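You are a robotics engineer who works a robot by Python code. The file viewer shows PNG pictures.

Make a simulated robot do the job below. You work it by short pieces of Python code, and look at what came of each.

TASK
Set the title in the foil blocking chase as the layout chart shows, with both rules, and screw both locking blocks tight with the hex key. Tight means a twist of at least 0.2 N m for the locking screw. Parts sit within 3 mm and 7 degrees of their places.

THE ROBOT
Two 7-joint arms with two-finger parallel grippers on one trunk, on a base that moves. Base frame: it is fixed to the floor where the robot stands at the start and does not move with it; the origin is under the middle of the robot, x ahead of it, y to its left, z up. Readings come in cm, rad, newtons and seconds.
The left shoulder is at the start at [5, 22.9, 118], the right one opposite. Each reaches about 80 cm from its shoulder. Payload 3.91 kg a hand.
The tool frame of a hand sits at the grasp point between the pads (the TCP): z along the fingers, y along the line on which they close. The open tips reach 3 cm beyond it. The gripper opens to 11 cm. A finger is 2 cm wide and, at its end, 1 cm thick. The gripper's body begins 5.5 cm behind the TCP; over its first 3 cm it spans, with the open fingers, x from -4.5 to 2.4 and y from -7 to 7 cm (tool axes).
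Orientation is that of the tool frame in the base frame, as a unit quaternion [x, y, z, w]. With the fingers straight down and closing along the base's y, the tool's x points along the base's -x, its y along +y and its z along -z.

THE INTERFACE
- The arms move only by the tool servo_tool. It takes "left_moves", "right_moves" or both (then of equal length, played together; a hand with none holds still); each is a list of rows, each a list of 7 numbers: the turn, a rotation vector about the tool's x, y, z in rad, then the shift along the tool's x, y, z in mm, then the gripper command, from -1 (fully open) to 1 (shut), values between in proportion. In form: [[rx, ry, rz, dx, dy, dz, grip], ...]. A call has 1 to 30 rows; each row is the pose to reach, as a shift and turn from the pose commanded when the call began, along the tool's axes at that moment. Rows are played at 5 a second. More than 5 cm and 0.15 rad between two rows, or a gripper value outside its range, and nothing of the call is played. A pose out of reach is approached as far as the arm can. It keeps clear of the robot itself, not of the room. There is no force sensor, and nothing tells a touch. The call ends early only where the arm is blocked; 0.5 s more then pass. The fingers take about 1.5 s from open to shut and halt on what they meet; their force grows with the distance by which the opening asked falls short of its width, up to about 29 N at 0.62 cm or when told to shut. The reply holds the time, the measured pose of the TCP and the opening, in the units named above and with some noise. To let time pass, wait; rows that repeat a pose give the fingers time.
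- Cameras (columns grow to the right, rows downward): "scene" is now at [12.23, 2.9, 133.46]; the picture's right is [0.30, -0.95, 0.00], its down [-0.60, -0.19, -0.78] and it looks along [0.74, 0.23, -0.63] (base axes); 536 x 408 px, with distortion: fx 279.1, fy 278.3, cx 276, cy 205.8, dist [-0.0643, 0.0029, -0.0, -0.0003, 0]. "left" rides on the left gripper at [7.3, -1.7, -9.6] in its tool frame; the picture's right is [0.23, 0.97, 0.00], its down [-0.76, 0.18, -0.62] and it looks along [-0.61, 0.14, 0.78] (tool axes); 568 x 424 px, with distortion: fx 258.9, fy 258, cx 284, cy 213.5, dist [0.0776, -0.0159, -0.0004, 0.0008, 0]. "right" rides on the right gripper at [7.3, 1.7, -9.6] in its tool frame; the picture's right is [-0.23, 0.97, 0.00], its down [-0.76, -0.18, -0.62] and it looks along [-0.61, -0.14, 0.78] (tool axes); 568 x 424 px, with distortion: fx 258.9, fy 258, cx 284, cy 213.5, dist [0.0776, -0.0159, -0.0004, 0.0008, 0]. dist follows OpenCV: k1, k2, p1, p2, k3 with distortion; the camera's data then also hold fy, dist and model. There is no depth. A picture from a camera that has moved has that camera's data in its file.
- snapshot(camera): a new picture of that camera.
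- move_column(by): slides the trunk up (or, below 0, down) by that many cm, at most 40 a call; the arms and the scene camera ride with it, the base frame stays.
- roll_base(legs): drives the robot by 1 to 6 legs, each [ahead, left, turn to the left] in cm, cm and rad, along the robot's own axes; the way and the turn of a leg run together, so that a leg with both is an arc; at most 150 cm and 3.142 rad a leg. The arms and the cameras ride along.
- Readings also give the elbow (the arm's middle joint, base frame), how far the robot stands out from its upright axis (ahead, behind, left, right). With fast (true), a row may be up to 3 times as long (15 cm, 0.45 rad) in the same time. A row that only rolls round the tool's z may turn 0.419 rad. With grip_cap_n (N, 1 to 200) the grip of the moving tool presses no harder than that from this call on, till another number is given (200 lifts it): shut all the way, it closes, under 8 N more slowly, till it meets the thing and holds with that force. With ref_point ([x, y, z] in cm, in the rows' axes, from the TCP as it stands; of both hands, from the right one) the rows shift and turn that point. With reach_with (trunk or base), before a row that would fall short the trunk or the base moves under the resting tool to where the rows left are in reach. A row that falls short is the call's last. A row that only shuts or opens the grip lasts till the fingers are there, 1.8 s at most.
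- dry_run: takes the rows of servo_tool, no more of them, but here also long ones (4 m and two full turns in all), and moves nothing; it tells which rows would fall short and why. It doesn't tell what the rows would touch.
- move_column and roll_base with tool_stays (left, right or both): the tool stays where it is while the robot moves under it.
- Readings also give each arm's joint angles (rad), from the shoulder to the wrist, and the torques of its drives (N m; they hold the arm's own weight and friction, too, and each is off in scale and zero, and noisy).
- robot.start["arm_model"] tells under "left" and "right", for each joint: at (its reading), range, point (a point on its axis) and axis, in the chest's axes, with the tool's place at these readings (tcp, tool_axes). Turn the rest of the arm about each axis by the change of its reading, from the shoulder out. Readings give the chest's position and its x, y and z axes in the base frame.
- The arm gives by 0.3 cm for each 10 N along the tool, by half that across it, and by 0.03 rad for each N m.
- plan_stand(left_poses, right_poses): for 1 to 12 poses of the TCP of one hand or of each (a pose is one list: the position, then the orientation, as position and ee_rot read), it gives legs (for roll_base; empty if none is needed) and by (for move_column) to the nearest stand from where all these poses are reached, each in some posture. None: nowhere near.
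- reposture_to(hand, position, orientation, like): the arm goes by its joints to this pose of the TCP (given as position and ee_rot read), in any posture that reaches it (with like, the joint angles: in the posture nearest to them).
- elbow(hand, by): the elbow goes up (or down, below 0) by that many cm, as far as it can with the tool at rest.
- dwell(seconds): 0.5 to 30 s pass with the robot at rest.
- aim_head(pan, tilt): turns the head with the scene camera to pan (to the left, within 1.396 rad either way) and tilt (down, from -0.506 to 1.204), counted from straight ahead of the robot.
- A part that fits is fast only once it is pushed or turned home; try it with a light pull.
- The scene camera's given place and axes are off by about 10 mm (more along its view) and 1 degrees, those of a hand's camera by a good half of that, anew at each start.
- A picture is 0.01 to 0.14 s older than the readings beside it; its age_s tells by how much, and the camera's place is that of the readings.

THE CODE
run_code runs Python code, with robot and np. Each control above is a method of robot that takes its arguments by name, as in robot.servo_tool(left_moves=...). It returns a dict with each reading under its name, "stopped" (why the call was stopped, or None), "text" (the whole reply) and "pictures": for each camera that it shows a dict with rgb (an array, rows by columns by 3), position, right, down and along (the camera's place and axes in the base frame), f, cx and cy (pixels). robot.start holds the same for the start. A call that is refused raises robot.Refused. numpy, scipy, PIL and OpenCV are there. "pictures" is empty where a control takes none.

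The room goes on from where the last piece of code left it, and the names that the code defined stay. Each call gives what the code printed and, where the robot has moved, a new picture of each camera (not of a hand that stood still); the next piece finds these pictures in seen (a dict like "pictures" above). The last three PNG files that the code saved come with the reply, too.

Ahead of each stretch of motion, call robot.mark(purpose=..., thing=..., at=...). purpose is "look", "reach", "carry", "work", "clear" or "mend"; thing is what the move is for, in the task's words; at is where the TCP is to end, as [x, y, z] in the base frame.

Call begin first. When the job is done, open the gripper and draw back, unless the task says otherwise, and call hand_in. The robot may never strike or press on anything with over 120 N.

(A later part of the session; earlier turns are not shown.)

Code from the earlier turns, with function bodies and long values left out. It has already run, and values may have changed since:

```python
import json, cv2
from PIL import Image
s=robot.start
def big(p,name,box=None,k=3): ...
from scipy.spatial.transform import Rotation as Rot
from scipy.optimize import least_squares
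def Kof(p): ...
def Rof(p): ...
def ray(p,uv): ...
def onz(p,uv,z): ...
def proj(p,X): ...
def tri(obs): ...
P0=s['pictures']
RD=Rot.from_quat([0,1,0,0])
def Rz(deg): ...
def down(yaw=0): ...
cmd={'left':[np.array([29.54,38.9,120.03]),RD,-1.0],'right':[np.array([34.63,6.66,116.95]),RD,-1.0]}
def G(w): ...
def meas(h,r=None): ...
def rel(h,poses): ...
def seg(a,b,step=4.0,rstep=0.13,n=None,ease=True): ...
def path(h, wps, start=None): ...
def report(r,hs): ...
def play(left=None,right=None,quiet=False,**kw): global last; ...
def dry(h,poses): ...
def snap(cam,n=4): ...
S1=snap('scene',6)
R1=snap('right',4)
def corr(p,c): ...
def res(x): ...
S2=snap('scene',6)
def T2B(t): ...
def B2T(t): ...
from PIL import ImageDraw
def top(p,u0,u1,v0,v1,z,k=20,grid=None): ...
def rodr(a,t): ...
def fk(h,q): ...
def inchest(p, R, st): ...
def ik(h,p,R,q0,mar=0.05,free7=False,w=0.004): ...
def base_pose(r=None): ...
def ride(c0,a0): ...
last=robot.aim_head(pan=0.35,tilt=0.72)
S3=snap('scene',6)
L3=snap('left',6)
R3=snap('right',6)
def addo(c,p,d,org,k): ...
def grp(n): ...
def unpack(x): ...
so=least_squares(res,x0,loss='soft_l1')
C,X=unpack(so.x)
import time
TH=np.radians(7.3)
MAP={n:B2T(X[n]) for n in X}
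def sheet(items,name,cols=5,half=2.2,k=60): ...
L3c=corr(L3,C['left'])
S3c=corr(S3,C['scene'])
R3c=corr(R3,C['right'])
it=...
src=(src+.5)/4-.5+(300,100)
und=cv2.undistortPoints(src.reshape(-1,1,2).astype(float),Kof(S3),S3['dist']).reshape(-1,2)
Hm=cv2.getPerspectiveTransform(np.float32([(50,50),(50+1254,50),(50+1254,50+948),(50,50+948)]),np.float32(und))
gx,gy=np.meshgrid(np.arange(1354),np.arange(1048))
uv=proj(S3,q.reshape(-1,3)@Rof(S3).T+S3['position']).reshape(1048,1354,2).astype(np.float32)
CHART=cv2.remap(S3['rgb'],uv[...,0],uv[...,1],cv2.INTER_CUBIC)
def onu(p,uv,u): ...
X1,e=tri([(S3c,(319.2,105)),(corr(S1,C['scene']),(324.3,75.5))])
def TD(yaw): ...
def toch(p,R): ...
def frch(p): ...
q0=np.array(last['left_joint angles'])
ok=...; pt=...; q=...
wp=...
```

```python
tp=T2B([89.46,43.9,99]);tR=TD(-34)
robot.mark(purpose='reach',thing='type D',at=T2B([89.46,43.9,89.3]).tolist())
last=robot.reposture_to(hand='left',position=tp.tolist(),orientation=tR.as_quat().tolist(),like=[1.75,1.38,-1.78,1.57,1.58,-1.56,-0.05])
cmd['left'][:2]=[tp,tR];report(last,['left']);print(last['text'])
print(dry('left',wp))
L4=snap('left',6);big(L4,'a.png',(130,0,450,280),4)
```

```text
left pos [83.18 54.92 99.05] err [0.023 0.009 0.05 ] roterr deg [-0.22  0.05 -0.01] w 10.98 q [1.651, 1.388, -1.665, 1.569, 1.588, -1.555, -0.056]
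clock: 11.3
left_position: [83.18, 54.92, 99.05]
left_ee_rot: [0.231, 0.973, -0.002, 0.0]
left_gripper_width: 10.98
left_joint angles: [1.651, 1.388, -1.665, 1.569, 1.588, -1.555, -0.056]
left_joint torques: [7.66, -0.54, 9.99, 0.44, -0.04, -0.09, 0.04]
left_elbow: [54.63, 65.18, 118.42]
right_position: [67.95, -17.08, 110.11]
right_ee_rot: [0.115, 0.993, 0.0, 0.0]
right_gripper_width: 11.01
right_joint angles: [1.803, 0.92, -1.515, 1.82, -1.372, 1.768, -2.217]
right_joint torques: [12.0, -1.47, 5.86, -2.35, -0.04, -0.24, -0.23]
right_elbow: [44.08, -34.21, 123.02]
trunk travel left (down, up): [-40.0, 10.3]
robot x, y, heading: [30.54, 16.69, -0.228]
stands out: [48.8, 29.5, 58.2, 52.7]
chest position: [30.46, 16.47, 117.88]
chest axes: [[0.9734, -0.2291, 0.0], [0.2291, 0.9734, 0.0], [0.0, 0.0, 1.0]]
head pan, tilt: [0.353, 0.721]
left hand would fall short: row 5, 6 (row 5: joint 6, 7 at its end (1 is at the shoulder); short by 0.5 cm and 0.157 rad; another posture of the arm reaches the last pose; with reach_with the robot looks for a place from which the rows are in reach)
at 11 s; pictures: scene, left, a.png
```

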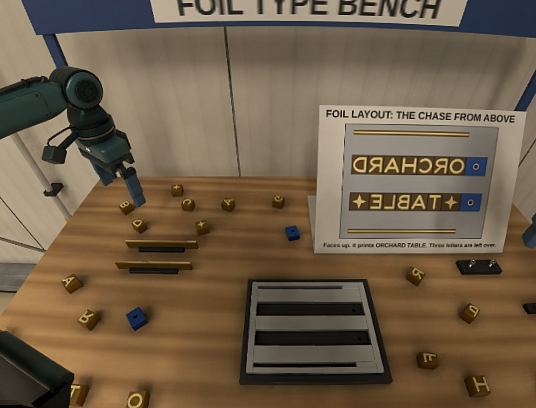

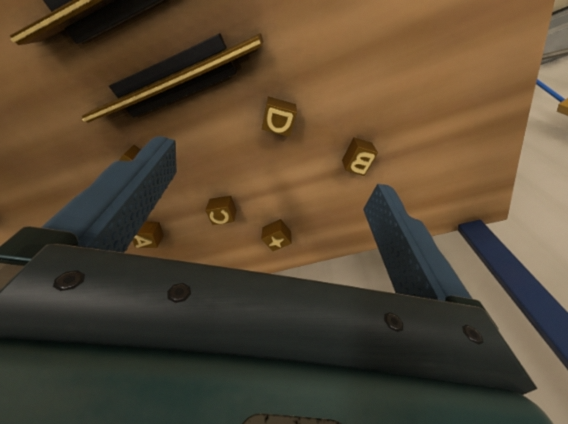

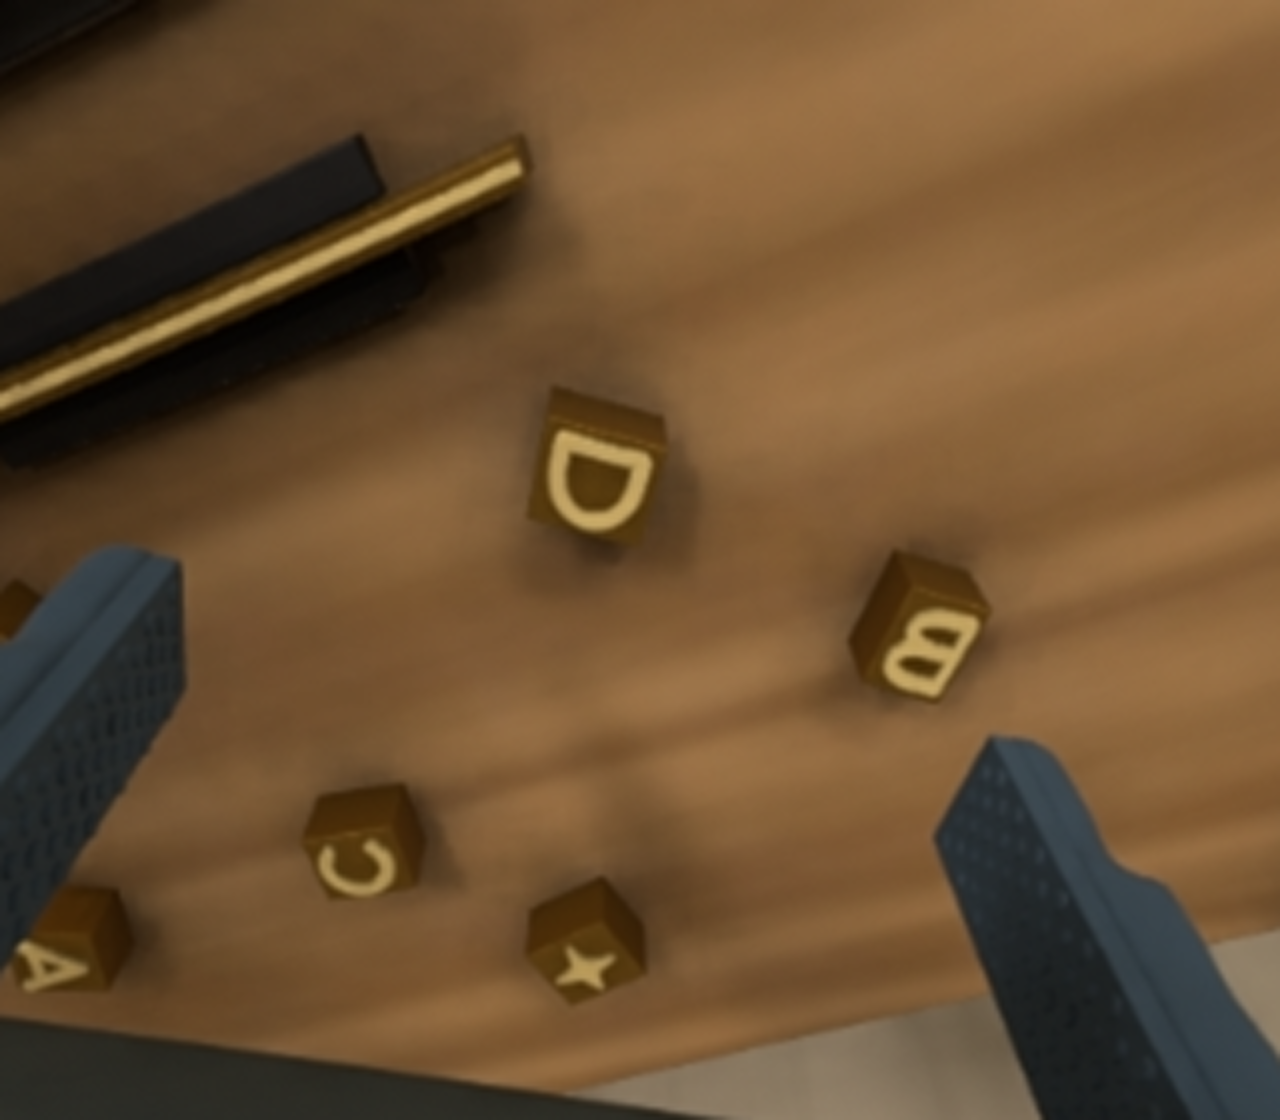

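```python
from scipy.special import ndtr
from scipy.spatial import ConvexHull
WID=dict(D=2.28,R=2.06,A=2.36,H=2.35,C=2.2,O=2.48,S=2.72,E=1.96,L=1.92,B=2.0,T=2.05,P=2.0,F=1.95,G=2.4,K=3.0)
def arc(cx,cy,rx,ry,a0,a1,n=10):
    t=np.radians(np.linspace(a0,a1,n));return list(zip(cx+rx*np.cos(t),cy+ry*np.sin(t)))
def strokes(g,a,b):
    if g=='D': return [[(a,b),(a,-b)]+arc(a-.55,0,2*a-.55,b,270,90,13)+[(a,b)]]
    if g=='R': return [[(a,-b),(a,b)]+arc(0,b*.48,a-.04,b*.52,90,270)+[(a,-b*.04)],[(0.05,-b*.04),(-a,-b)]]
    if g=='P': return [[(a,-b),(a,b)]+arc(0,b*.45,a,b*.55,90,270)+[(a,-b*.1)]]
    if g=='A': return [[(-a,-b),(0,b),(a,-b)],[(-a*.66,-b*.35),(a*.66,-b*.35)]]
    if g=='H': return [[(a,-b),(a,b)],[(-a,-b),(-a,b)],[(-a,0),(a,0)]]
    if g=='C': r=2*a/1.707;return [arc(a-r,0,r,b,-135,135,19)]
    if g=='O': return [arc(0,0,a,b,0,360,33)]
    if g=='E': return [[(-a,b),(a,b),(a,-b),(-a,-b)],[(a,0),(-a*.7,0)]]
    if g=='F': return [[(-a,b),(a,b),(a,-b)],[(a,0),(-a*.7,0)]]
    if g=='L': return [[(a,b),(a,-b),(-a,-b)]]
    if g=='B': return [[(a,-b),(a,b)]+arc(0,b*.52,a-.1,b*.48,90,270)+[(a,b*.04)],arc(-.02,-b*.48,a-.02,b*.52,90,270)+[(a,-b)]]
    if g=='T': return [[(-a,b),(a,b)],[(0,b),(0,-b)]]
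def gsdf(g,x,y,a,b,r):
    if g=='K': return 0.29-np.hypot(x,y)
    if g=='S':
        X_=np.maximum(abs(x),abs(y));Y_=np.minimum(abs(x),abs(y));ro=b+r+.03;ri=0.24
        return (ri*(ro-X_)-(ro-ri)*Y_)/np.hypot(ri,ro-ri)
    d=np.full(x.shape,9.)
    for st in strokes(g,a,b):
        for (x0,y0),(x1,y1) in zip(st[:-1],st[1:]):
            dx,dy=x1-x0,y1-y0;t=np.clip(((x-x0)*dx+(y-y0)*dy)/(dx*dx+dy*dy+1e-12),0,1);d=np.minimum(d,np.hypot(x-x0-t*dx,y-y0-t*dy))
    return r-d
_RAY={}
def pixn(p):
    key=(p['rgb'].shape,p['f'])
    if key not in _RAY:
        H_,W_=p['rgb'].shape[:2];g=np.stack(np.meshgrid(np.arange(W_),np.arange(H_)),-1).astype(float)
        _RAY[key]=cv2.undistortPointsIter(g.reshape(-1,1,2),Kof(p),np.array(p['dist'],float),None,None,(3,50,1e-9)).reshape(H_,W_,2)
    return _RAY[key]
def pose_of(u,v,z,psi):  # piece frame: x right, y up(letter), z up ; origin at bottom centre
    return T2B([u,v,z]),Rz(psi+np.degrees(TH)-90)
def layers(p,N,g,o,R,w,d,hb,hr,a,b,r,sig):
    Rm=R.as_matrix();Rc=Rof(p);cp=Rm.T@(p['position']-o);M=Rm.T@Rc;f=p['f']
    Cn=np.array([[sx*w/2,sy*d/2,z] for z in(0,hb) for sx,sy in((-1,-1),(1,-1),(1,1),(-1,1))]);Y=(Cn-cp)@M;c2=Y[:,:2]/Y[:,2:]
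    def sd(i,j):
        e=c2[j]-c2[i];e=e/(np.linalg.norm(e)+1e-12);return f*(e[0]*(N[...,1]-c2[i,1])-e[1]*(N[...,0]-c2[i,0]))
    def poly(idx):
        P_=c2[idx];ar=np.sum(P_[:,0]*np.roll(P_[:,1],-1)-P_[:,1]*np.roll(P_[:,0],-1));sg=np.sign(ar)
        return [sg*sd(idx[k],idx[(k+1)%len(idx)]) for k in range(len(idx))]
    hd=poly(list(ConvexHull(c2).vertices));sil=np.prod([ndtr(x/sig) for x in hd],0)
    faces=[[4,5,6,7]]+[fi for fi,vis in(([0,1,5,4],cp[1]<-d/2),([1,2,6,5],cp[0]>w/2),([2,3,7,6],cp[1]>d/2),([3,0,4,7],cp[0]<-w/2)) if vis]
    cov=[np.prod([ndtr(x/sig) for x in poly(fi)],0) for fi in faces];tot=np.sum(cov,0)+1e-9;cov=[c*sil/tot for c in cov]
    D_=np.dstack([N,np.ones(N.shape[:2])])@M.T
    def gl(z):
        t=(z-cp[2])/D_[...,2];x=cp[0]+t*D_[...,0];y=cp[1]+t*D_[...,1];s_=gsdf(g,x,y,a,b,r)
        gx=np.gradient(x);gy=np.gradient(y);sc=np.sqrt((gx[0]**2+gx[1]**2+gy[0]**2+gy[1]**2)/2)
        return ndtr(s_/sc/sig)
    return np.min(hd,0),sil,cov,gl(hb+hr)
DIM=dict(d=2.5,hb=2.4,hr=0.1,b=0.85,r=0.165,zt=84.8,hk=1.8,sig=0.75)
def fitpiece(p,g,init,free=('u','v','psi'),mask=None,show=None,posefn=None,rounds=2,**fix):
    v=dict(DIM);v.update(w=WID[g],a=WID[g]/2-.4)
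    if g=='K': v.update(hb=DIM['hk'],hr=0)
    v.update(init);v.update(fix)
    posefn=posefn or (lambda v:pose_of(v['u'],v['v'],v['zt'],v['psi']))
    sc=dict(psi=0.3)
    for rd in range(rounds):
        o,R=posefn(v);cs=proj(p,o+R.apply([[sx*v['w']/2,sy*v['d']/2,z] for z in(0,v['hb']) for sx in(-1,1) for sy in(-1,1)]))
        x0,y0=np.maximum(cs.min(0)-8,0).astype(int);x1,y1=np.minimum(cs.max(0)+9,p['rgb'].shape[1::-1]).astype(int)
        N=pixn(p)[y0:y1,x0:x1];I=p['rgb'][y0:y1,x0:x1].astype(float)
        L=lambda v,sg:layers(p,N,g,*posefn(v),v['w'],v['d'],v['hb'],v['hr'],v['a'],v['b'],v['r'],sg)
        sg0=2.0 if(rd==0 and rounds>1) else None
        if sg0: I=cv2.GaussianBlur(I,(0,0),1.85)
        m=L(v,1)[0]>(-7 if sg0 else -4)
        if mask is not None: m&=mask[y0:y1,x0:x1]
        yy,xx=np.mgrid[0:y1-y0,0:x1-x0];xx=(xx/(x1-x0)*2-1)[m];yy=(yy/(y1-y0)*2-1)[m];Im=I[m]
        lin=np.stack([np.ones_like(xx),xx,yy],1);bgB=np.stack([xx**i*yy**j for i in range(5) for j in range(5-i)],1)
        if sg0: bgB=np.c_[lin,xx*yy,xx**2,yy**2]
        def model(x):
            vv=dict(v);vv.update(zip(free,x));_,sil,cov,gl=L(vv,sg0 or vv['sig']);gl=gl[m]
            A=np.hstack([bgB*((1-sil[m])*(1-gl))[:,None]]+[lin*(c[m]*(1-gl))[:,None] for c in cov]+[gl[:,None]])
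            return A@np.linalg.solve(A.T@A+1e-3*np.eye(A.shape[1]),A.T@Im)
        x_=np.array([v[k] for k in free],float)
        if sg0:
            keep=[i for i,k in enumerate(free) if k in('u','v','psi','x','y')]
        else: keep=list(range(len(free)))
        def fn(dx):
            x=x_.copy();x[keep]+=(dx-1)*np.array([10 if free[i] in('psi','rx','ry') else 1 for i in keep]);return (model(x)-Im).ravel()
        so=least_squares(fn,np.ones(len(keep)),diff_step=2e-3,loss='soft_l1',f_scale=8,max_nfev=25,x_scale=0.1)
        x_[keep]+=(so.x-1)*np.array([10 if free[i] in('psi','rx','ry') else 1 for i in keep]);v.update(zip(free,x_))
    v['rms']=float(np.sqrt(np.mean(so.fun**2)))
    Mi=I.copy();Mi[m]=model(x_);v['img']=np.hstack([I,Mi]).clip(0,255).astype(np.uint8)
    o,R=posefn(v);v['uv']=proj(p,o+R.apply([0,0,v['hb']+v['hr']]))
    return v
def showfits(vs,name,k=5,cols=3):
    ims=[Image.fromarray(cv2.resize(v['img'],None,fx=k,fy=k,interpolation=cv2.INTER_CUBIC)) for v in vs]
    W=max(i.width for i in ims);H_=max(i.height for i in ims);o=Image.new('RGB',(W*min(cols,len(ims)),H_*((len(ims)+cols-1)//cols)))
    for i,m in enumerate(ims): o.paste(m,(W*(i%cols),H_*(i//cols)))
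    o.save(name)
def pv(v,keys): return ' '.join('%s=%.3f'%(k,v[k]) for k in list(keys)+['rms'])
PSI=dict(D=-124,B=145,C=85,A2=-60,st1=8,st2=22,Al=-42,Rl=155,H=-3,O=3,L=82,Rr=45,T=2,P=-43,b1=45,b2=12)
GL=dict(D='D',B='B',C='C',A2='A',st1='S',st2='S',Al='A',Rl='R',H='H',O='O',L='L',Rr='R',T='T',P='P',E='E',b1='K',b2='K',F='F')
L4c=corr(L4,C['left']);vs=[];t0=time.time()
for p,n in[(L4c,'D'),(L4c,'B'),(L4c,'C'),(L4c,'st1'),(R3c,'L'),(R3c,'Rr'),(R3c,'P'),(L3c,'Al')]:
    fr=('u','v','psi','w','d','hb','hr','a','b','r','sig') if n!='st1' else ('u','v','psi','w','d')
    v=fitpiece(p,GL[n],dict(u=MAP[n][0],v=MAP[n][1],psi=PSI[n]),fr);vs.append(v);print(n,pv(v,fr),time.time()-t0)
showfits(vs,'a.png',4)
```

```text
D u=89.502 v=43.567 psi=-125.688 w=2.026 d=2.549 hb=2.393 hr=0.005 a=0.741 b=0.839 r=0.181 sig=0.638 rms=3.317 1.4525401592254639
B u=95.885 v=49.393 psi=141.757 w=2.016 d=2.518 hb=2.122 hr=0.133 a=0.648 b=0.853 r=0.201 sig=0.684 rms=5.536 2.3766536712646484
C u=97.059 v=33.568 psi=79.386 w=2.208 d=2.570 hb=2.076 hr=0.254 a=0.713 b=0.843 r=0.200 sig=0.631 rms=3.642 2.838071584701538
st1 u=102.771 v=38.050 psi=11.011 w=2.725 d=2.353 rms=4.966 3.2156496047973633
L u=55.197 v=-30.783 psi=80.067 w=1.785 d=2.520 hb=2.096 hr=0.125 a=0.575 b=0.844 r=0.131 sig=0.516 rms=6.036 4.51882004737854
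Rr u=76.489 v=-15.771 psi=46.082 w=2.054 d=2.576 hb=1.998 hr=0.200 a=0.700 b=0.849 r=0.172 sig=0.502 rms=5.225 5.164788246154785
P u=68.388 v=-23.164 psi=-47.622 w=1.864 d=2.441 hb=2.318 hr=-0.029 a=0.634 b=0.851 r=0.162 sig=0.588 rms=5.782 5.934075355529785
Al u=73.890 v=52.148 psi=-42.244 w=2.443 d=2.428 hb=1.811 hr=0.245 a=0.849 b=0.824 r=0.193 sig=0.612 rms=4.890 6.541099786758423
at 11 s; pictures: a.png
```

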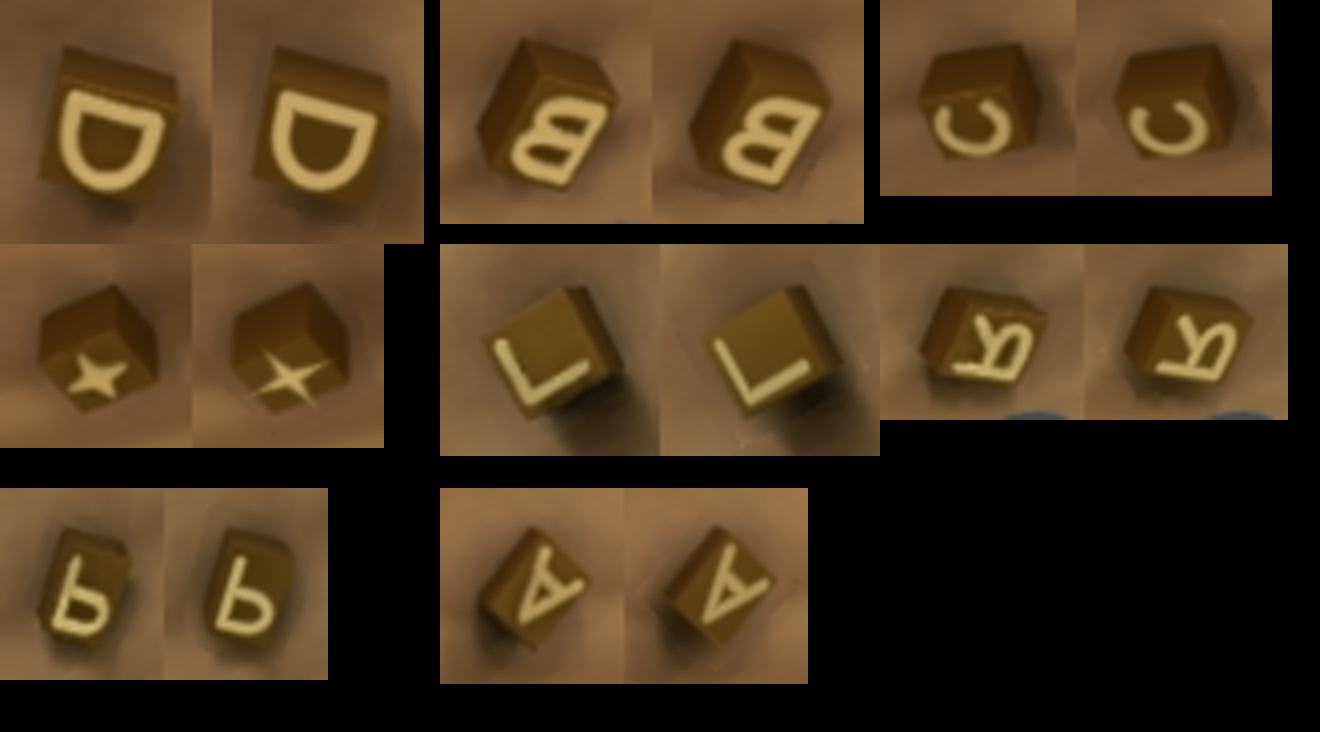

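```python
from scipy.ndimage import map_coordinates
_g0=gsdf
def gsdf(g,x,y,a,b,r):
    if g=='S':
        X_=np.maximum(abs(x),abs(y));Y_=np.minimum(abs(x),abs(y));ro=1.02;ri=0.27
        return np.minimum((ri*(ro-X_)-(ro-ri)*Y_)/np.hypot(ri,ro-ri),ro-X_)
    return _g0(g,x,y,a,b,r)
DIM.update(hb=2.18,hr=0.12,r=0.17,sig=0.62,zt=85.0)
def tool_of(p,h):  # measured TCP pose that belongs to a hand picture
    sg=1 if h=='left' else -1
    return Rof(p)@MOUNT[h][1].T, None
MOUNT={}
for h in('left','right'):
    p=P0[h];pp,RR=meas(h,s);MOUNT[h]=(RR.inv().apply(p['position']-pp),RR.as_matrix().T@Rof(p));print(h,MOUNT[h])
def overlay(p,segs,name,box=None,k=4,pts=()):
    box=box or (0,0,p['rgb'].shape[1],p['rgb'].shape[0])
    im=Image.fromarray(cv2.resize(np.ascontiguousarray(p['rgb'][box[1]:box[3],box[0]:box[2]]),None,fx=k,fy=k,interpolation=cv2.INTER_CUBIC));d=ImageDraw.Draw(im)
    for A,B in segs:
        Q=np.linspace(A,B,12)
        if ((Q-p['position'])@p['along']).min()<1: continue
        uv=(proj(p,Q)-box[:2]+.5)*k;d.line([tuple(x) for x in uv],fill=(0,255,255))
    for uv in pts:
        x,y=(np.array(uv)-box[:2]+.5)*k;d.ellipse([x-2,y-2,x+2,y+2],fill=(255,0,0))
    im.save(name)
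def fsegs(pp,RR,w):
    o=[]
    for sy in(-1,1):
        c=[pp+RR.apply([x,sy*w/2,z]) for x,z in((1,-4),(1,3),(-1,3),(-1,-4))];o+=list(zip(c[:-1],c[1:]))
    return o
overlay(L4,fsegs(*meas('left'),10.98),'a.png',(60,120,480,310),3)
overlay(R3,fsegs(*meas('right'),11.01),'b.png',(90,120,510,310),3)
```

```text
left (array([ 7.251, -1.63 , -9.565]), array([[ 0.229, -0.763, -0.605],
       [ 0.974,  0.179,  0.141],
       [ 0.001, -0.621,  0.784]]))
right (array([ 7.431,  1.68 , -9.615]), array([[-0.227, -0.762, -0.607],
       [ 0.974, -0.177, -0.141],
       [ 0.   , -0.623,  0.782]]))
at 11 s; pictures: a.png, b.png
```

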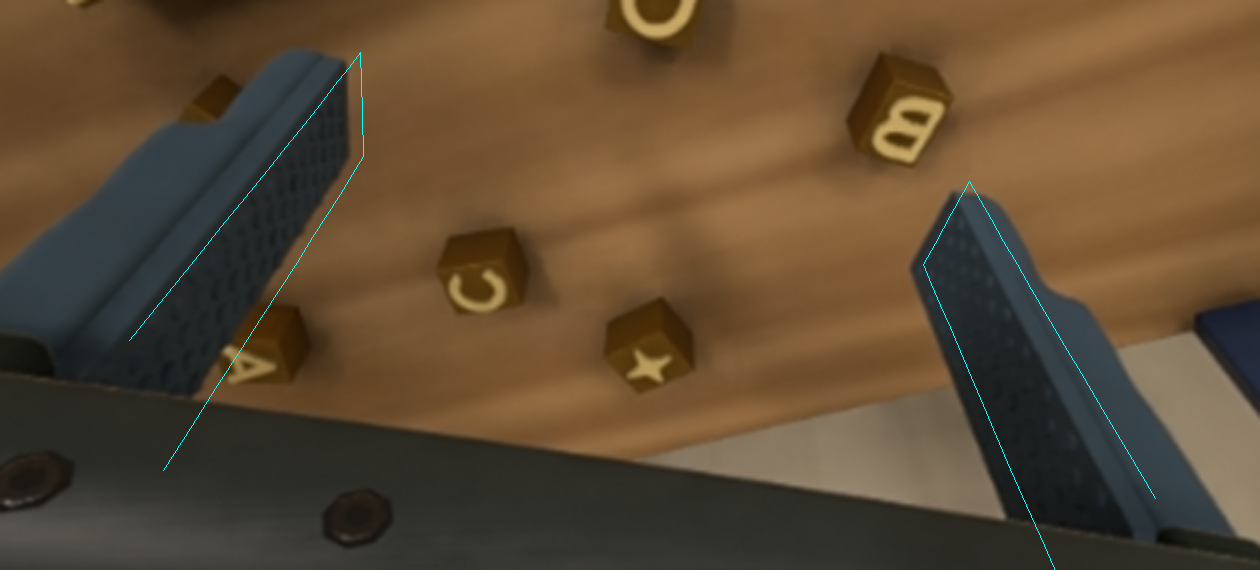

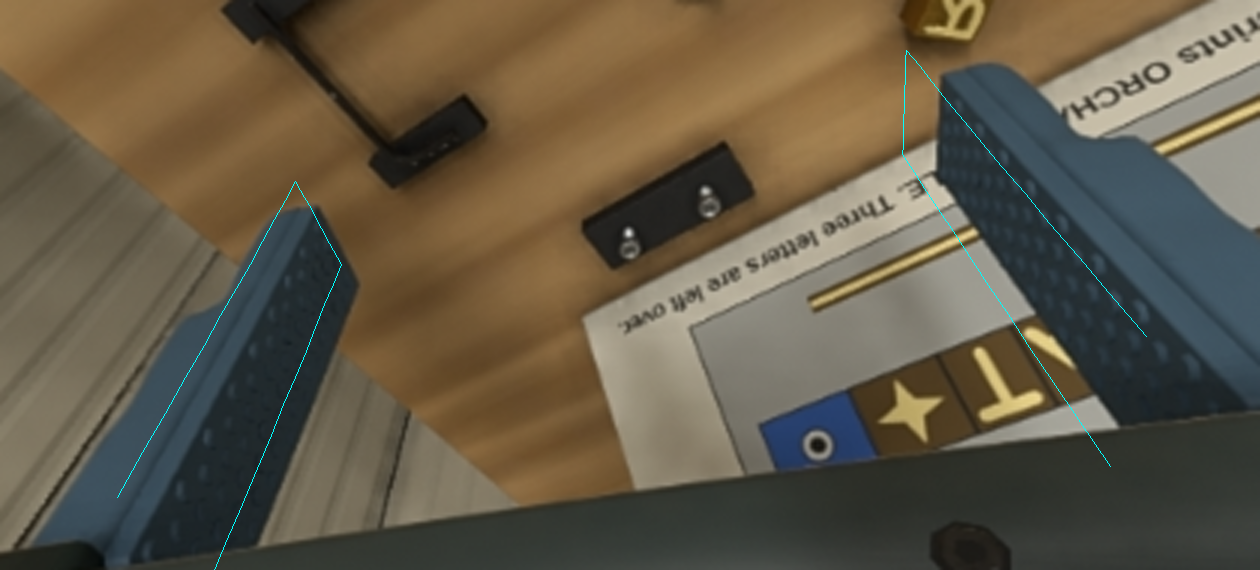

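```python
np.set_printoptions(precision=4)
for h in('left','right'):
    for i in range(4):
        p=robot.snapshot(camera=h)['pictures'][h];print(h,p['position'],p['right'],p['along'])
    pp,RR=meas(h);print('mount',RR.inv().apply(p['position']-pp),RR.as_matrix().T@Rof(p))
print(seen['left']['position'],L4['position'],R3['position'])
r=robot.dry_run(left_moves=[[0,0,0,0,0,0,-1]]);print(r.keys())
```

```text
left [ 76.01  56.75 108.66] [ 0.2358  0.9718 -0.003 ] [ 0.6054 -0.1494 -0.7818]
left [ 76.01  56.75 108.66] [ 0.2358  0.9718 -0.003 ] [ 0.6054 -0.1494 -0.7818]
left [ 76.01  56.75 108.66] [ 0.2358  0.9718 -0.003 ] [ 0.6054 -0.1494 -0.7818]
left [ 76.01  56.75 108.66] [ 0.2358  0.9718 -0.003 ] [ 0.6054 -0.1494 -0.7818]
mount [ 7.2186 -1.6255 -9.6104] [[ 0.2262 -0.7617 -0.6072]
 [ 0.9741  0.1762  0.1417]
 [-0.001  -0.6235  0.7818]]
right [ 61.23 -13.96 119.75] [ 0.4454  0.8954 -0.    ] [ 0.5587 -0.2779 -0.7815]
right [ 61.23 -13.96 119.75] [ 0.4454  0.8954 -0.    ] [ 0.5587 -0.2779 -0.7815]
right [ 61.23 -13.96 119.75] [ 0.4454  0.8954 -0.    ] [ 0.5587 -0.2779 -0.7815]
right [ 61.23 -13.96 119.75] [ 0.4454  0.8954 -0.    ] [ 0.5587 -0.2779 -0.7815]
mount [ 7.2552  1.5015 -9.64  ] [[-0.229  -0.7607 -0.6074]
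 [ 0.9735 -0.1789 -0.1429]
 [ 0.     -0.624   0.7815]]
[ 76.01  56.75 108.66] [ 76.01  56.75 108.66] [ 61.23 -13.97 119.75]
dict_keys(['stopped', 'text', 'every row is in reach', 'pictures'])
at 11 s; pictures: scene
```

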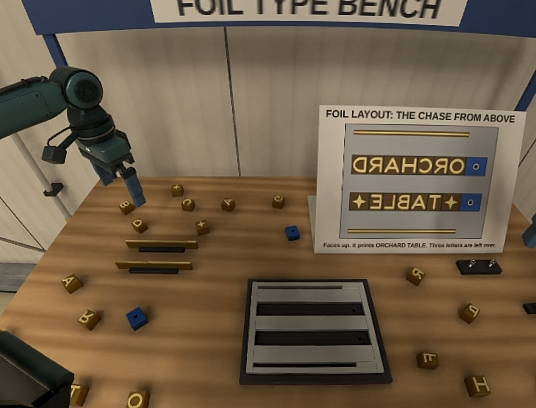

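```python
def nomount(h):
    sg=1 if h=='left' else -1
    t=np.array([7.3,-1.7*sg,-9.6]);return t
RM={'left':Rot.from_matrix(MOUNT['left'][1]),'right':Rot.from_matrix(MOUNT['right'][1])}
def camtcp(p,h):
    R=Rot.from_matrix(Rof(p))*RM[h].inv();return p['position']-R.apply(nomount(h)),R
for h,p,rd,q_ in[('right',P0['right'],[34.65,6.66,116.95],s['right_joint angles']),('right',R1,[44.13,-24.21,109.97],[1.801,0.921,-1.513,1.82,-1.373,1.768,-2.219]),('right',R3,[67.945,-17.08,110.1],[1.802,0.92,-1.514,1.82,-1.372,1.768,-2.217]),('left',P0['left'],[29.55,38.89,120.03],s['left_joint angles']),('left',L3,[68.17,47.63,120.01],s['left_joint angles']),('left',L4,[83.18,54.92,99.05],last['left_joint angles'])]:
    t,R=camtcp(p,h);f_=fk(h,q_)[0];f_=frch(f_) if rd[0]>60 else f_+s['chest position']
    print(h,'cam-read',t-rd,'fk-read',f_-rd,np.degrees((R*RD.inv()).as_rotvec()))
```

```text
right cam-read [-0.1308 -0.02    0.0146] fk-read [0.0641 0.0079 0.0565] [-0.     -0.1146 -0.    ]
right cam-read [ 0.029  -0.1527  0.128 ] fk-read [0.0053 0.0802 0.1097] [ 0.0692 -0.     -0.034 ]
right cam-read [ 0.0079 -0.2364  0.0613] fk-read [-0.13   -0.0235 -0.1813] [ -0.0211  -0.084  -13.3641]
left cam-read [ 0.0492  0.07   -0.0354] fk-read [0.0456 0.0476 0.0494] [ 0.     -0.1146 -0.    ]
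left cam-read [ 0.1068  0.1119 -0.0053] fk-read [-0.0559 -0.0515 -0.1006] [  0.005   -0.1891 -13.3022]
left cam-read [0.1302 0.0215 0.03  ] fk-read [-0.0402  0.063  -0.1739] [ -0.1376  -0.1531 -26.8502]
at 11 s; pictures: none, as the robot has not moved
```

```python
np.set_printoptions(precision=3)
def step_meas(p,A,B,nrm_pt,half=5,ns=9):
    # returns image point, unit normal (towards nrm_pt side), colours on both sides, rms
    uv=proj(p,np.linspace(A,B,ns));H_,W_=p['rgb'].shape[:2]
    if ((np.array([A,B])-p['position'])@p['along']).min()<2: return None
    if uv.min()<half+1 or uv[:,0].max()>W_-half-2 or uv[:,1].max()>H_-half-2: return None
    t=uv[-1]-uv[0]
    if np.linalg.norm(t)<1.5: return None
    t/=np.linalg.norm(t);n=np.array([-t[1],t[0]])
    if (proj(p,nrm_pt)-uv[ns//2])@n<0: n=-n
    ss=np.arange(-half,half+.01,.25);Q=uv[:,None,:]+ss[None,:,None]*n
    if 'f32' not in p: p['f32']=p['rgb'].astype(np.float32)
    pr=cv2.remap(p['f32'],Q[...,0].astype(np.float32),Q[...,1].astype(np.float32),cv2.INTER_CUBIC).mean(0)
    return uv[ns//2],n,ss,pr
def locate(ss,pr,score,win=2.25):
    g=np.gradient(score,ss);g=np.convolve(g,[.25,.5,.25],'same');k=6+np.argmax(g[6:-6]);best=None
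    for s0 in ss[k]+np.arange(-.8,.81,.04):
        m=abs(ss-ss[k])<=win;A=np.c_[1-ndtr((ss[m]-s0)/.7),ndtr((ss[m]-s0)/.7)];c,*_=np.linalg.lstsq(A,pr[m],rcond=None);e=np.sqrt(np.mean((A@c-pr[m])**2))
        if best is None or e<best[0]: best=(e,s0,c)
    return best
CH=dict(u=66.6,v=5.85,z=87.0,dl=0.0,Hu=7.9,Hv=10.42,cu=2.53,cw=1.27,cv=9.4,ru=6.8,rw=0.32,rv=-6.3,dep=0.8,fx=1.0,fy=0.0)
def chw(ch,P_):
    P_=np.array(P_,float);c,s_=np.cos(ch['dl']),np.sin(ch['dl'])
    return T2B(np.stack([ch['u']+c*P_[...,0]-s_*P_[...,1],ch['v']+s_*P_[...,0]+c*P_[...,1],ch['z']+P_[...,2]],-1))
def chedges(ch):
    E=[]
    def rect(a0,a1,b0,b1,sg):
        E.extend([((a0,b0),(a0,b1),(sg,0)),((a1,b0),(a1,b1),(-sg,0)),((a0,b0),(a1,b0),(0,sg)),((a0,b1),(a1,b1),(0,-sg))])
    rect(-ch['Hu'],ch['Hu'],-ch['Hv'],ch['Hv'],-1)
    for sg in(1,-1): rect(sg*ch['cu']-ch['cw'],sg*ch['cu']+ch['cw'],-ch['cv'],ch['cv'],1)
    for sg in(1,-1): rect(sg*ch['ru']-ch['rw'],sg*ch['ru']+ch['rw'],ch['rv'],ch['cv'],1)
    return np.array(E,float)
def grey(c): return c[0]>45 and 0.66<c[2]/c[0]<1.12
def chase_meas(p,ch,half=4):
    out=[];E=chedges(ch);p=dict(p);p['f32']=p['rgb'].astype(np.float32)
    for i,(A,B,n) in enumerate(E):
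        Ln=np.linalg.norm(B-A);k=max(1,int((Ln-.5)/1.2));mg=min(.3,Ln*.3)/Ln;ts=np.linspace(mg,1-mg,k+1)
        for t0,t1 in zip(ts[:-1],ts[1:]):
            a,b=A+(B-A)*t0,A+(B-A)*t1;m=(a+b)/2;Pm=chw(ch,[*m,0]);Pn=chw(ch,[*(m+.1*n),0])
            r=step_meas(p,chw(ch,[*a,0]),chw(ch,[*b,0]),Pn,half)
            if r is None: continue
            uv,nn,ss,pr=r;ww=(proj(p,Pm-[0,0,ch['dep']])-uv)@nn
            if ww>0.4: continue
            e,s0,c=locate(ss,pr,-pr.sum(1))
            if grey(c[0]) and c[1].max()<0.55*c[0][0] and e<0.07*(c[0]-c[1]).mean()+.5 and np.ptp(c[1])<13: out.append((i,(t0+t1)/2,uv+nn*s0,nn))
    return out
def fedges(ch,w):
    return np.array([e for sy in(-1,1) for y in[sy*(w/2+ch['fy'])] for e in(((ch['fx'],y,3),(-ch['fx'],y,3)),((-ch['fx'],y,3),(-ch['fx'],y,-1)))])
def finger_meas(p,h,w,pc,half=14):
    out=[];pp,RR=camtcp(p,h);pc=dict(pc)
    for i,(A,B) in enumerate(fedges(CH,w)):
        ts=np.linspace(.2,.8,4) if i%2==0 else np.linspace(.12,.9,7)
        for t0,t1 in zip(ts[:-1],ts[1:]):
            a,b=A+(B-A)*t0,A+(B-A)*t1;m=(a+b)/2+([0,0,.1] if i%2==0 else [-.1,0,0])
            r=step_meas(pc,pp+RR.apply(a),pp+RR.apply(b),pp+RR.apply(m),half)
            if r is None: continue
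            uv,nn,ss,pr=r;e,s0,c=locate(ss,pr,pr[:,0]*2-pr[:,2])
            if c[0][2]>c[0][0] and c[1][0]>c[0][0]+35 and c[1][0]>c[1][2] and e<4: out.append((i,(t0+t1)/2,uv+nn*s0,nn))
    return out
VIEWS=[]
def vcorr(V,C_=None,d=None):
    q=corr(V['p'],(C_ or C)[V['cam']]);d=V['d'] if d is None else d
    Rr=Rot.from_rotvec(d[3:]).as_matrix();c=V['c'];q['position']=c+Rr@(q['position']-c)+d[:3]
    for k in('right','down','along'): q[k]=Rr@q[k]
    return q
def addview(name,cam,p,w=None,pieces=(),fingers=False,chase=True,add=True):
    V=dict(name=name,cam=cam,p=p,w=w,d=np.zeros(6),c=p['position'] if cam=='scene' else camtcp(p,cam)[0],pts={},fits={},ch=[],fi=[])
    pc=vcorr(V)
    for n in pieces:
        v=fitpiece(pc,GL[n],dict(u=MAP[n][0],v=MAP[n][1],psi=PSI[n]));V['fits'][n]=v;V['pts'][n]=v['uv']
    if chase: V['ch']=chase_meas(pc,CH)
    if fingers: V['fi']=finger_meas(p,cam,w,pc)
    if add: VIEWS.append(V)
    print(name,len(V['ch']),len(V['fi']),{n:(round(v['psi'],1),round(v['rms'],1)) for n,v in V['fits'].items()})
    return V
PSI.update(D=-125.5,B=142,C=79,st1=11,L=80,Rr=46,P=-47,b1=-50)
addview('L0','left',P0['left'],10.98,['O','T','Rl','Al','b1'],True)
addview('R0','right',P0['right'],11.01,['O','H','P'],True)
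addview('R1','right',R1,11.01,['L','P'],True)
addview('S1','scene',S1,None,['O','T','H','L','P','Rr'])
addview('S2','scene',S2,None,['O','T','H','L','P','Rr','Rl','Al'])
addview('S3','scene',S3,None,['D','B','C','A2','st1','st2','Al','Rl','b1','b2','H','P','Rr'])
addview('L3','left',L3,10.98,['D','B','C','A2','st1','st2','Al'],True)
addview('R3','right',R3,11.01,['L','P','Rr'],True)
addview('L4','left',L4,10.98,['D','B','C','st1'],True)
showfits([v for V in VIEWS for v in V['fits'].values()],'a.png',2,7)
```

```text
L0 12 9 {'O': (np.float64(3.5), 4.7), 'T': (np.float64(0.3), 4.2), 'Rl': (np.float64(159.7), 4.4), 'Al': (np.float64(-43.1), 5.4), 'b1': (np.float64(-48.1), 4.3)}
R0 66 12 {'O': (np.float64(5.5), 8.3), 'H': (np.float64(-3.9), 4.3), 'P': (np.float64(-45.0), 5.0)}
R1 7 10 {'L': (np.float64(80.5), 5.2), 'P': (np.float64(-45.5), 5.9)}
S1 32 0 {'O': (np.float64(5.3), 7.0), 'T': (np.float64(0.6), 7.9), 'H': (np.float64(-2.5), 5.9), 'L': (np.float64(81.6), 5.8), 'P': (np.float64(-47.2), 6.3), 'Rr': (np.float64(43.6), 7.2)}
S2 18 0 {'O': (np.float64(6.2), 7.9), 'T': (np.float64(1.8), 8.2), 'H': (np.float64(-3.1), 4.9), 'L': (np.float64(80.6), 4.2), 'P': (np.float64(-45.1), 6.3), 'Rr': (np.float64(44.4), 7.8), 'Rl': (np.float64(160.3), 8.3), 'Al': (np.float64(-41.1), 7.4)}
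S3 56 0 {'D': (np.float64(-125.0), 7.3), 'B': (np.float64(146.7), 9.2), 'C': (np.float64(80.2), 6.7), 'A2': (np.float64(-28.4), 10.5), 'st1': (np.float64(9.5), 6.9), 'st2': (np.float64(19.0), 11.9), 'Al': (np.float64(-41.4), 8.8), 'Rl': (np.float64(158.7), 9.9), 'b1': (np.float64(-49.3), 6.5), 'b2': (np.float64(14.3), 5.6), 'H': (np.float64(-3.3), 6.2), 'P': (np.float64(-43.9), 15.0), 'Rr': (np.float64(45.6), 8.0)}
L3 48 18 {'D': (np.float64(-124.1), 4.8), 'B': (np.float64(144.6), 5.5), 'C': (np.float64(78.9), 4.5), 'A2': (np.float64(-30.8), 8.8), 'st1': (np.float64(10.6), 3.1), 'st2': (np.float64(23.8), 3.6), 'Al': (np.float64(-42.5), 6.4)}
R3 2 14 {'L': (np.float64(79.2), 7.4), 'P': (np.float64(-46.6), 6.8), 'Rr': (np.float64(45.3), 8.5)}
L4 0 6 {'D': (np.float64(-125.9), 5.1), 'B': (np.float64(142.1), 8.9), 'C': (np.float64(79.4), 4.4), 'st1': (np.float64(10.9), 4.0)}
at 11 s; pictures: a.png
```

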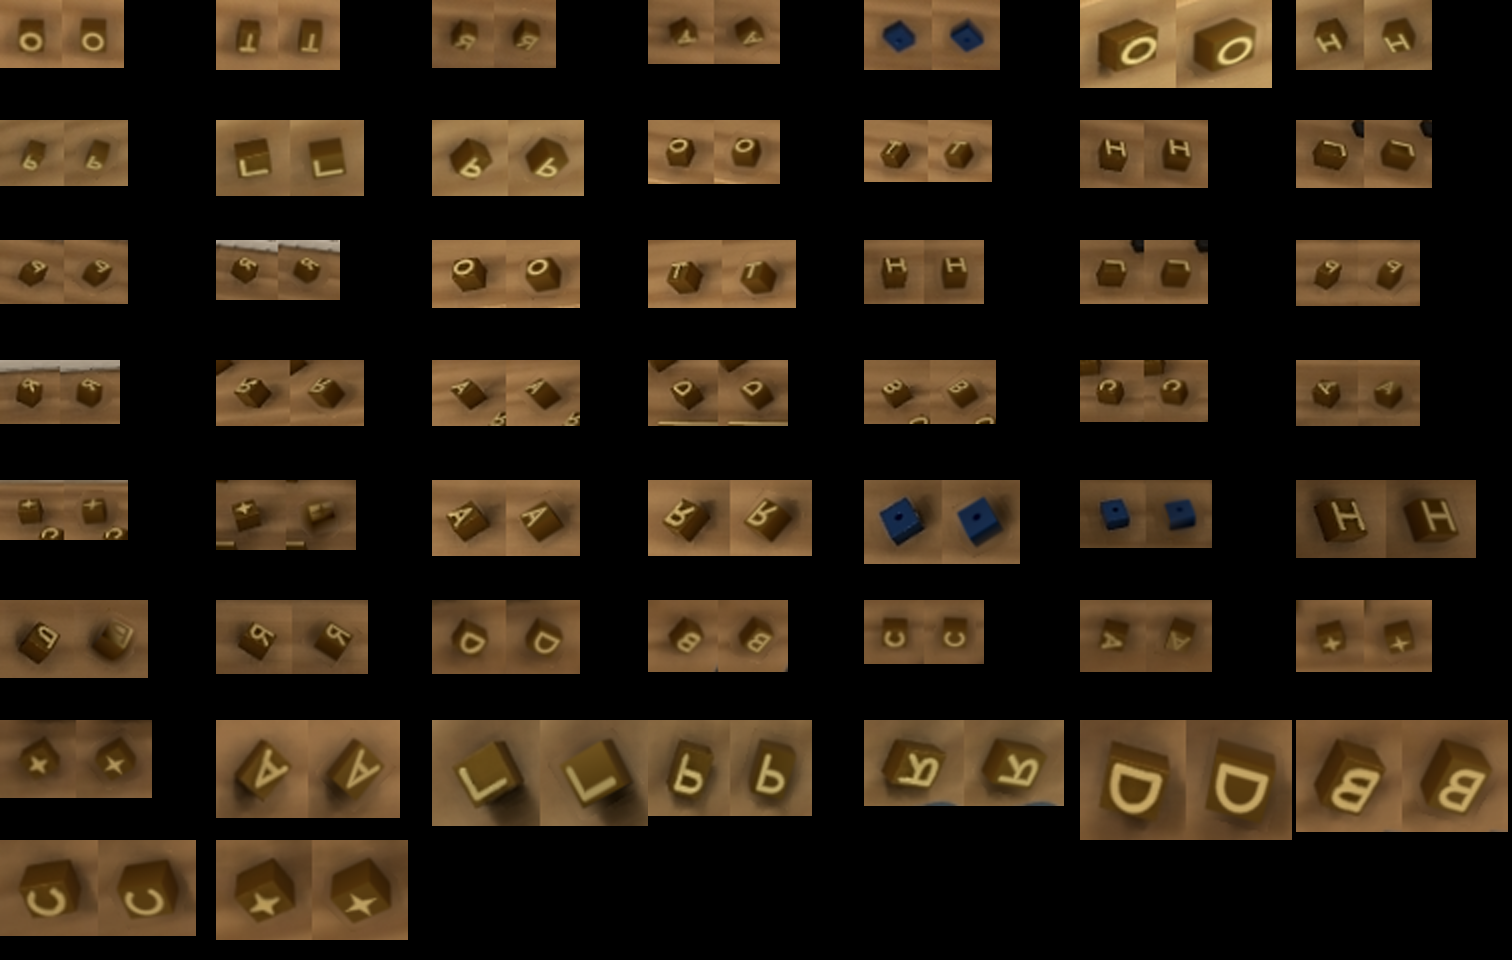

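```python
VN={V['name']:V for V in VIEWS}
for ps in(-140,-110,-80,-20,10,40,70,100,130,160,190):
    v=fitpiece(vcorr(VN['L3']),'A',dict(u=MAP['A2'][0],v=MAP['A2'][1],psi=ps));print(ps,pv(v,('u','v','psi')))
for vn,n in(('S3','st2'),('S3','P'),('S3','A2'),('L3','A2')): VN[vn]['pts'].pop(n)
from scipy.sparse import lil_matrix
CHK=list(CH);CH0=dict(CH)
CHS=dict(u=1,v=1,z=1,dl=.03,Hu=.2,Hv=.2,cu=.1,cw=.05,cv=.15,ru=.1,rw=.05,rv=.2,dep=.2,fx=.06,fy=.04)
ZT=dict(t=87.3,k=86.7)
def edge_res(pc,segs,ms,tr):
    if not ms: return np.zeros(0)
    i=np.array([m[0] for m in ms]);t=np.array([m[1] for m in ms])[:,None];uv=np.array([m[2] for m in ms])
    A,B=segs[i,0],segs[i,1];Pm=A+(B-A)*t;e=(B-A)/np.linalg.norm(B-A,axis=1)[:,None]
    q0=proj(pc,tr(Pm));q1=proj(pc,tr(Pm+e*.05));tt=q1-q0;tt/=np.linalg.norm(tt,axis=1)[:,None]
    return tt[:,0]*(uv-q0)[:,1]-tt[:,1]*(uv-q0)[:,0]
def chsegs(ch): E=chedges(ch)[:,:2];return np.concatenate([E,np.zeros(E.shape[:2]+(1,))],-1)
def vres(V,C_,ch,Xs,d):
    pc=vcorr(V,C_,d);r=[]
    for n,uv in V['pts'].items(): r+=list((proj(pc,Xs[n])-uv)/0.3)
    r+=list(edge_res(pc,chsegs(ch),V['ch'],lambda P_:chw(ch,P_))/0.45)
    if V['fi']:
        pp,RR=camtcp(V['p'],V['cam']);r+=list(edge_res(corr(V['p'],C_[V['cam']]),fedges(ch,V['w']),V['fi'],lambda P_:pp+RR.apply(P_))/0.7)
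    return np.r_[r,d[:3]/0.08,d[3:]/(0.002)]
def BA(verbose=True):
    global C
    pn=sorted({n for V in VIEWS for n in V['pts']});cams=('scene','left','right');nC=len(CHK);o1=18+nC;o2=o1+2;o3=o2+2*len(pn)
    x0=np.r_[np.concatenate([C[c] for c in cams]),[CH[k] for k in CHK],ZT['t'],ZT['k'],np.concatenate([MAP[n][:2] for n in pn]),np.concatenate([V['d'] for V in VIEWS])]
    def un(x):
        return {c:x[6*i:6*i+6] for i,c in enumerate(cams)},dict(zip(CHK,x[18:o1])),{n:T2B(np.r_[x[o2+2*i:o2+2*i+2],x[o1+(GL[n]=='K')]]) for i,n in enumerate(pn)}
    def blocks(x):
        C_,ch,Xs=un(x);pr=[]
        for c in cams: k=1 if c=='scene' else .6;pr+=list(C_[c][:3]/(0.7*k))+list(C_[c][3:]/(0.012*k))
        pr+=[(ch[k]-CH0[k])/CHS[k] for k in CHK]
        return [np.array(pr)]+[vres(V,C_,ch,Xs,x[o3+6*i:o3+6*i+6]) for i,V in enumerate(VIEWS)]
    b=blocks(x0);S=lil_matrix((sum(map(len,b)),len(x0)));S[:len(b[0]),:o1]=1;r0=len(b[0])
    for i,V in enumerate(VIEWS):
        r1=r0+len(b[i+1]);S[r0:r1,:o2]=1;S[r0:r1,o3+6*i:o3+6*i+6]=1
        for n in V['pts']: j=pn.index(n);S[r0:r1,o2+2*j:o2+2*j+2]=1
        r0=r1
    from scipy.optimize._numdiff import approx_derivative,group_columns
    S=S.tocsr();gr=group_columns(S);f=lambda x:np.concatenate(blocks(x))
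    so=least_squares(f,x0,lambda x:approx_derivative(f,x,'2-point',abs_step=1e-6,sparsity=(S,gr)).toarray(),loss='soft_l1',f_scale=1.5,x_scale='jac',max_nfev=25)
    x=so.x;C,ch,Xs=un(x);CH.update(ch);ZT.update(t=x[o1],k=x[o1+1])
    for n in pn: MAP[n]=B2T(Xs[n])
    sd=np.sqrt(np.diag(np.linalg.pinv(so.jac.T@so.jac)));b=blocks(x)
    for i,V in enumerate(VIEWS):
        V['d']=x[o3+6*i:o3+6*i+6]
        if verbose: print(V['name'],'d',V['d'][:3],np.degrees(V['d'][3:]).round(2),'rms %.2f max %.1f'%(np.sqrt(np.mean(b[i+1]**2)),abs(b[i+1]).max()))
    for i,c in enumerate(cams): print(c,C[c],'+-',sd[6*i:6*i+6])
    print({k:'%.3f~%.3f'%(CH[k],sd[18+i]) for i,k in enumerate(CHK)},ZT,sd[o1],'cost',so.cost,len(so.fun))
BA()
for V in VIEWS:
    V['ch']=chase_meas(vcorr(V),CH,3)
    if V['cam']!='scene': V['fi']=finger_meas(V['p'],V['cam'],V['w'],corr(V['p'],C[V['cam']]),4)
BA()
V=VN['L3'];overlay(vcorr(V),[(chw(CH,a),chw(CH,b)) for a,b in chsegs(CH)]+fsegs(*camtcp(V['p'],'left'),10.98),'a.png',(0,0,440,290),3,[m[2] for m in V['ch']+V['fi']])
V=VN['S3'];overlay(vcorr(V),[(chw(CH,a),chw(CH,b)) for a,b in chsegs(CH)],'b.png',(230,268,405,395),7,[m[2] for m in V['ch']])
```

```text
-140 u=97.429 v=23.923 psi=-118.894 rms=9.447
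-110 u=97.446 v=23.795 psi=-119.066 rms=9.555
-80 u=97.300 v=23.299 psi=-144.507 rms=9.003
-20 u=97.212 v=24.044 psi=-24.540 rms=8.597
10 u=97.172 v=23.922 psi=-30.968 rms=8.714
40 u=97.127 v=23.913 psi=66.200 rms=4.584
70 u=97.126 v=23.911 psi=66.198 rms=4.526
100 u=97.126 v=23.911 psi=66.224 rms=4.526
130 u=97.299 v=23.819 psi=150.945 rms=9.014
160 u=97.155 v=23.890 psi=165.447 rms=8.490
190 u=97.113 v=23.905 psi=175.726 rms=8.269
L0 d [-0.004 -0.007  0.019] [ 0.04 -0.02 -0.03] rms 0.21 max 0.8
R0 d [ 0.056 -0.012  0.004] [-0.03 -0.01 -0.07] rms 0.26 max 1.4
R1 d [-0.056 -0.001 -0.017] [-0.01  0.04  0.03] rms 0.22 max 0.7
S1 d [-0.031 -0.01  -0.002] [-0.02  0.03 -0.01] rms 0.17 max 0.5
S2 d [-0.012 -0.011  0.022] [ 0.04 -0.   -0.04] rms 0.15 max 0.4
S3 d [ 0.067  0.022 -0.018] [-0.04 -0.02  0.04] rms 0.26 max 0.8
L3 d [-0.016 -0.062  0.044] [-0.11 -0.01  0.04] rms 0.21 max 1.0
R3 d [-0.009  0.049 -0.019] [0.03 0.01 0.03] rms 0.16 max 0.6
L4 d [ 0.012  0.031 -0.031] [0.02 0.   0.02] rms 0.16 max 0.4
scene [-0.24  -0.472  0.966 -0.022 -0.007 -0.01 ] +- [0.142 0.138 0.132 0.002 0.002 0.002]
left [ 0.343 -0.093 -0.066 -0.011 -0.001 -0.004] +- [0.042 0.063 0.111 0.003 0.002 0.002]
right [-0.555 -0.035  0.269  0.017 -0.008 -0.001] +- [0.043 0.064 0.108 0.003 0.003 0.002]
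{'u': '66.737~0.103', 'v': '5.733~0.072', 'z': '86.940~0.129', 'dl': '0.002~0.002', 'Hu': '7.834~0.024', 'Hv': '10.419~0.022', 'cu': '2.515~0.012', 'cw': '1.304~0.015', 'cv': '9.392~0.037', 'ru': '6.742~0.018', 'rw': '0.341~0.018', 'rv': '-6.324~0.076', 'dep': '0.800~0.200', 'fx': '0.987~0.058', 'fy': '0.019~0.038'} {'t': np.float64(87.0897435728135), 'k': np.float64(86.24244636958824)} 0.12292713704301107 cost 19.273629518849788 491
L0 d [-0.015 -0.001  0.033] [ 0.03 -0.02 -0.03] rms 0.25 max 0.8
R0 d [ 0.066 -0.015 -0.004] [-0.04 -0.01 -0.07] rms 0.24 max 0.8
R1 d [-0.058 -0.001 -0.014] [-0.    0.04  0.03] rms 0.22 max 0.7
S1 d [-0.03  -0.01  -0.003] [-0.02  0.03 -0.01] rms 0.17 max 0.5
S2 d [-0.009 -0.009  0.021] [ 0.04 -0.   -0.03] rms 0.15 max 0.4
S3 d [ 0.061  0.02  -0.017] [-0.04 -0.02  0.04] rms 0.26 max 0.8
L3 d [-0.014 -0.06   0.037] [-0.11 -0.01  0.05] rms 0.21 max 0.9
R3 d [-0.009  0.05  -0.019] [0.03 0.01 0.03] rms 0.16 max 0.6
L4 d [ 0.015  0.024 -0.031] [0.02 0.   0.02] rms 0.16 max 0.4
scene [-0.232 -0.472  0.98  -0.022 -0.008 -0.01 ] +- [0.141 0.138 0.131 0.002 0.002 0.002]
left [ 0.353 -0.094 -0.068 -0.012 -0.002 -0.004] +- [0.04  0.063 0.111 0.003 0.002 0.002]
right [-0.556 -0.033  0.268  0.017 -0.008 -0.001] +- [0.043 0.064 0.108 0.003 0.002 0.002]
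{'u': '66.741~0.103', 'v': '5.727~0.071', 'z': '86.949~0.128', 'dl': '0.002~0.002', 'Hu': '7.834~0.024', 'Hv': '10.415~0.022', 'cu': '2.514~0.012', 'cw': '1.303~0.015', 'cv': '9.386~0.035', 'ru': '6.741~0.018', 'rw': '0.340~0.018', 'rv': '-6.349~0.075', 'dep': '0.800~0.200', 'fx': '0.987~0.058', 'fy': '0.018~0.038'} {'t': np.float64(87.09938598907378), 'k': np.float64(86.26376505519393)} 0.12247005226612336 cost 19.126850739678197 485
at 11 s; pictures: a.png, b.png
```

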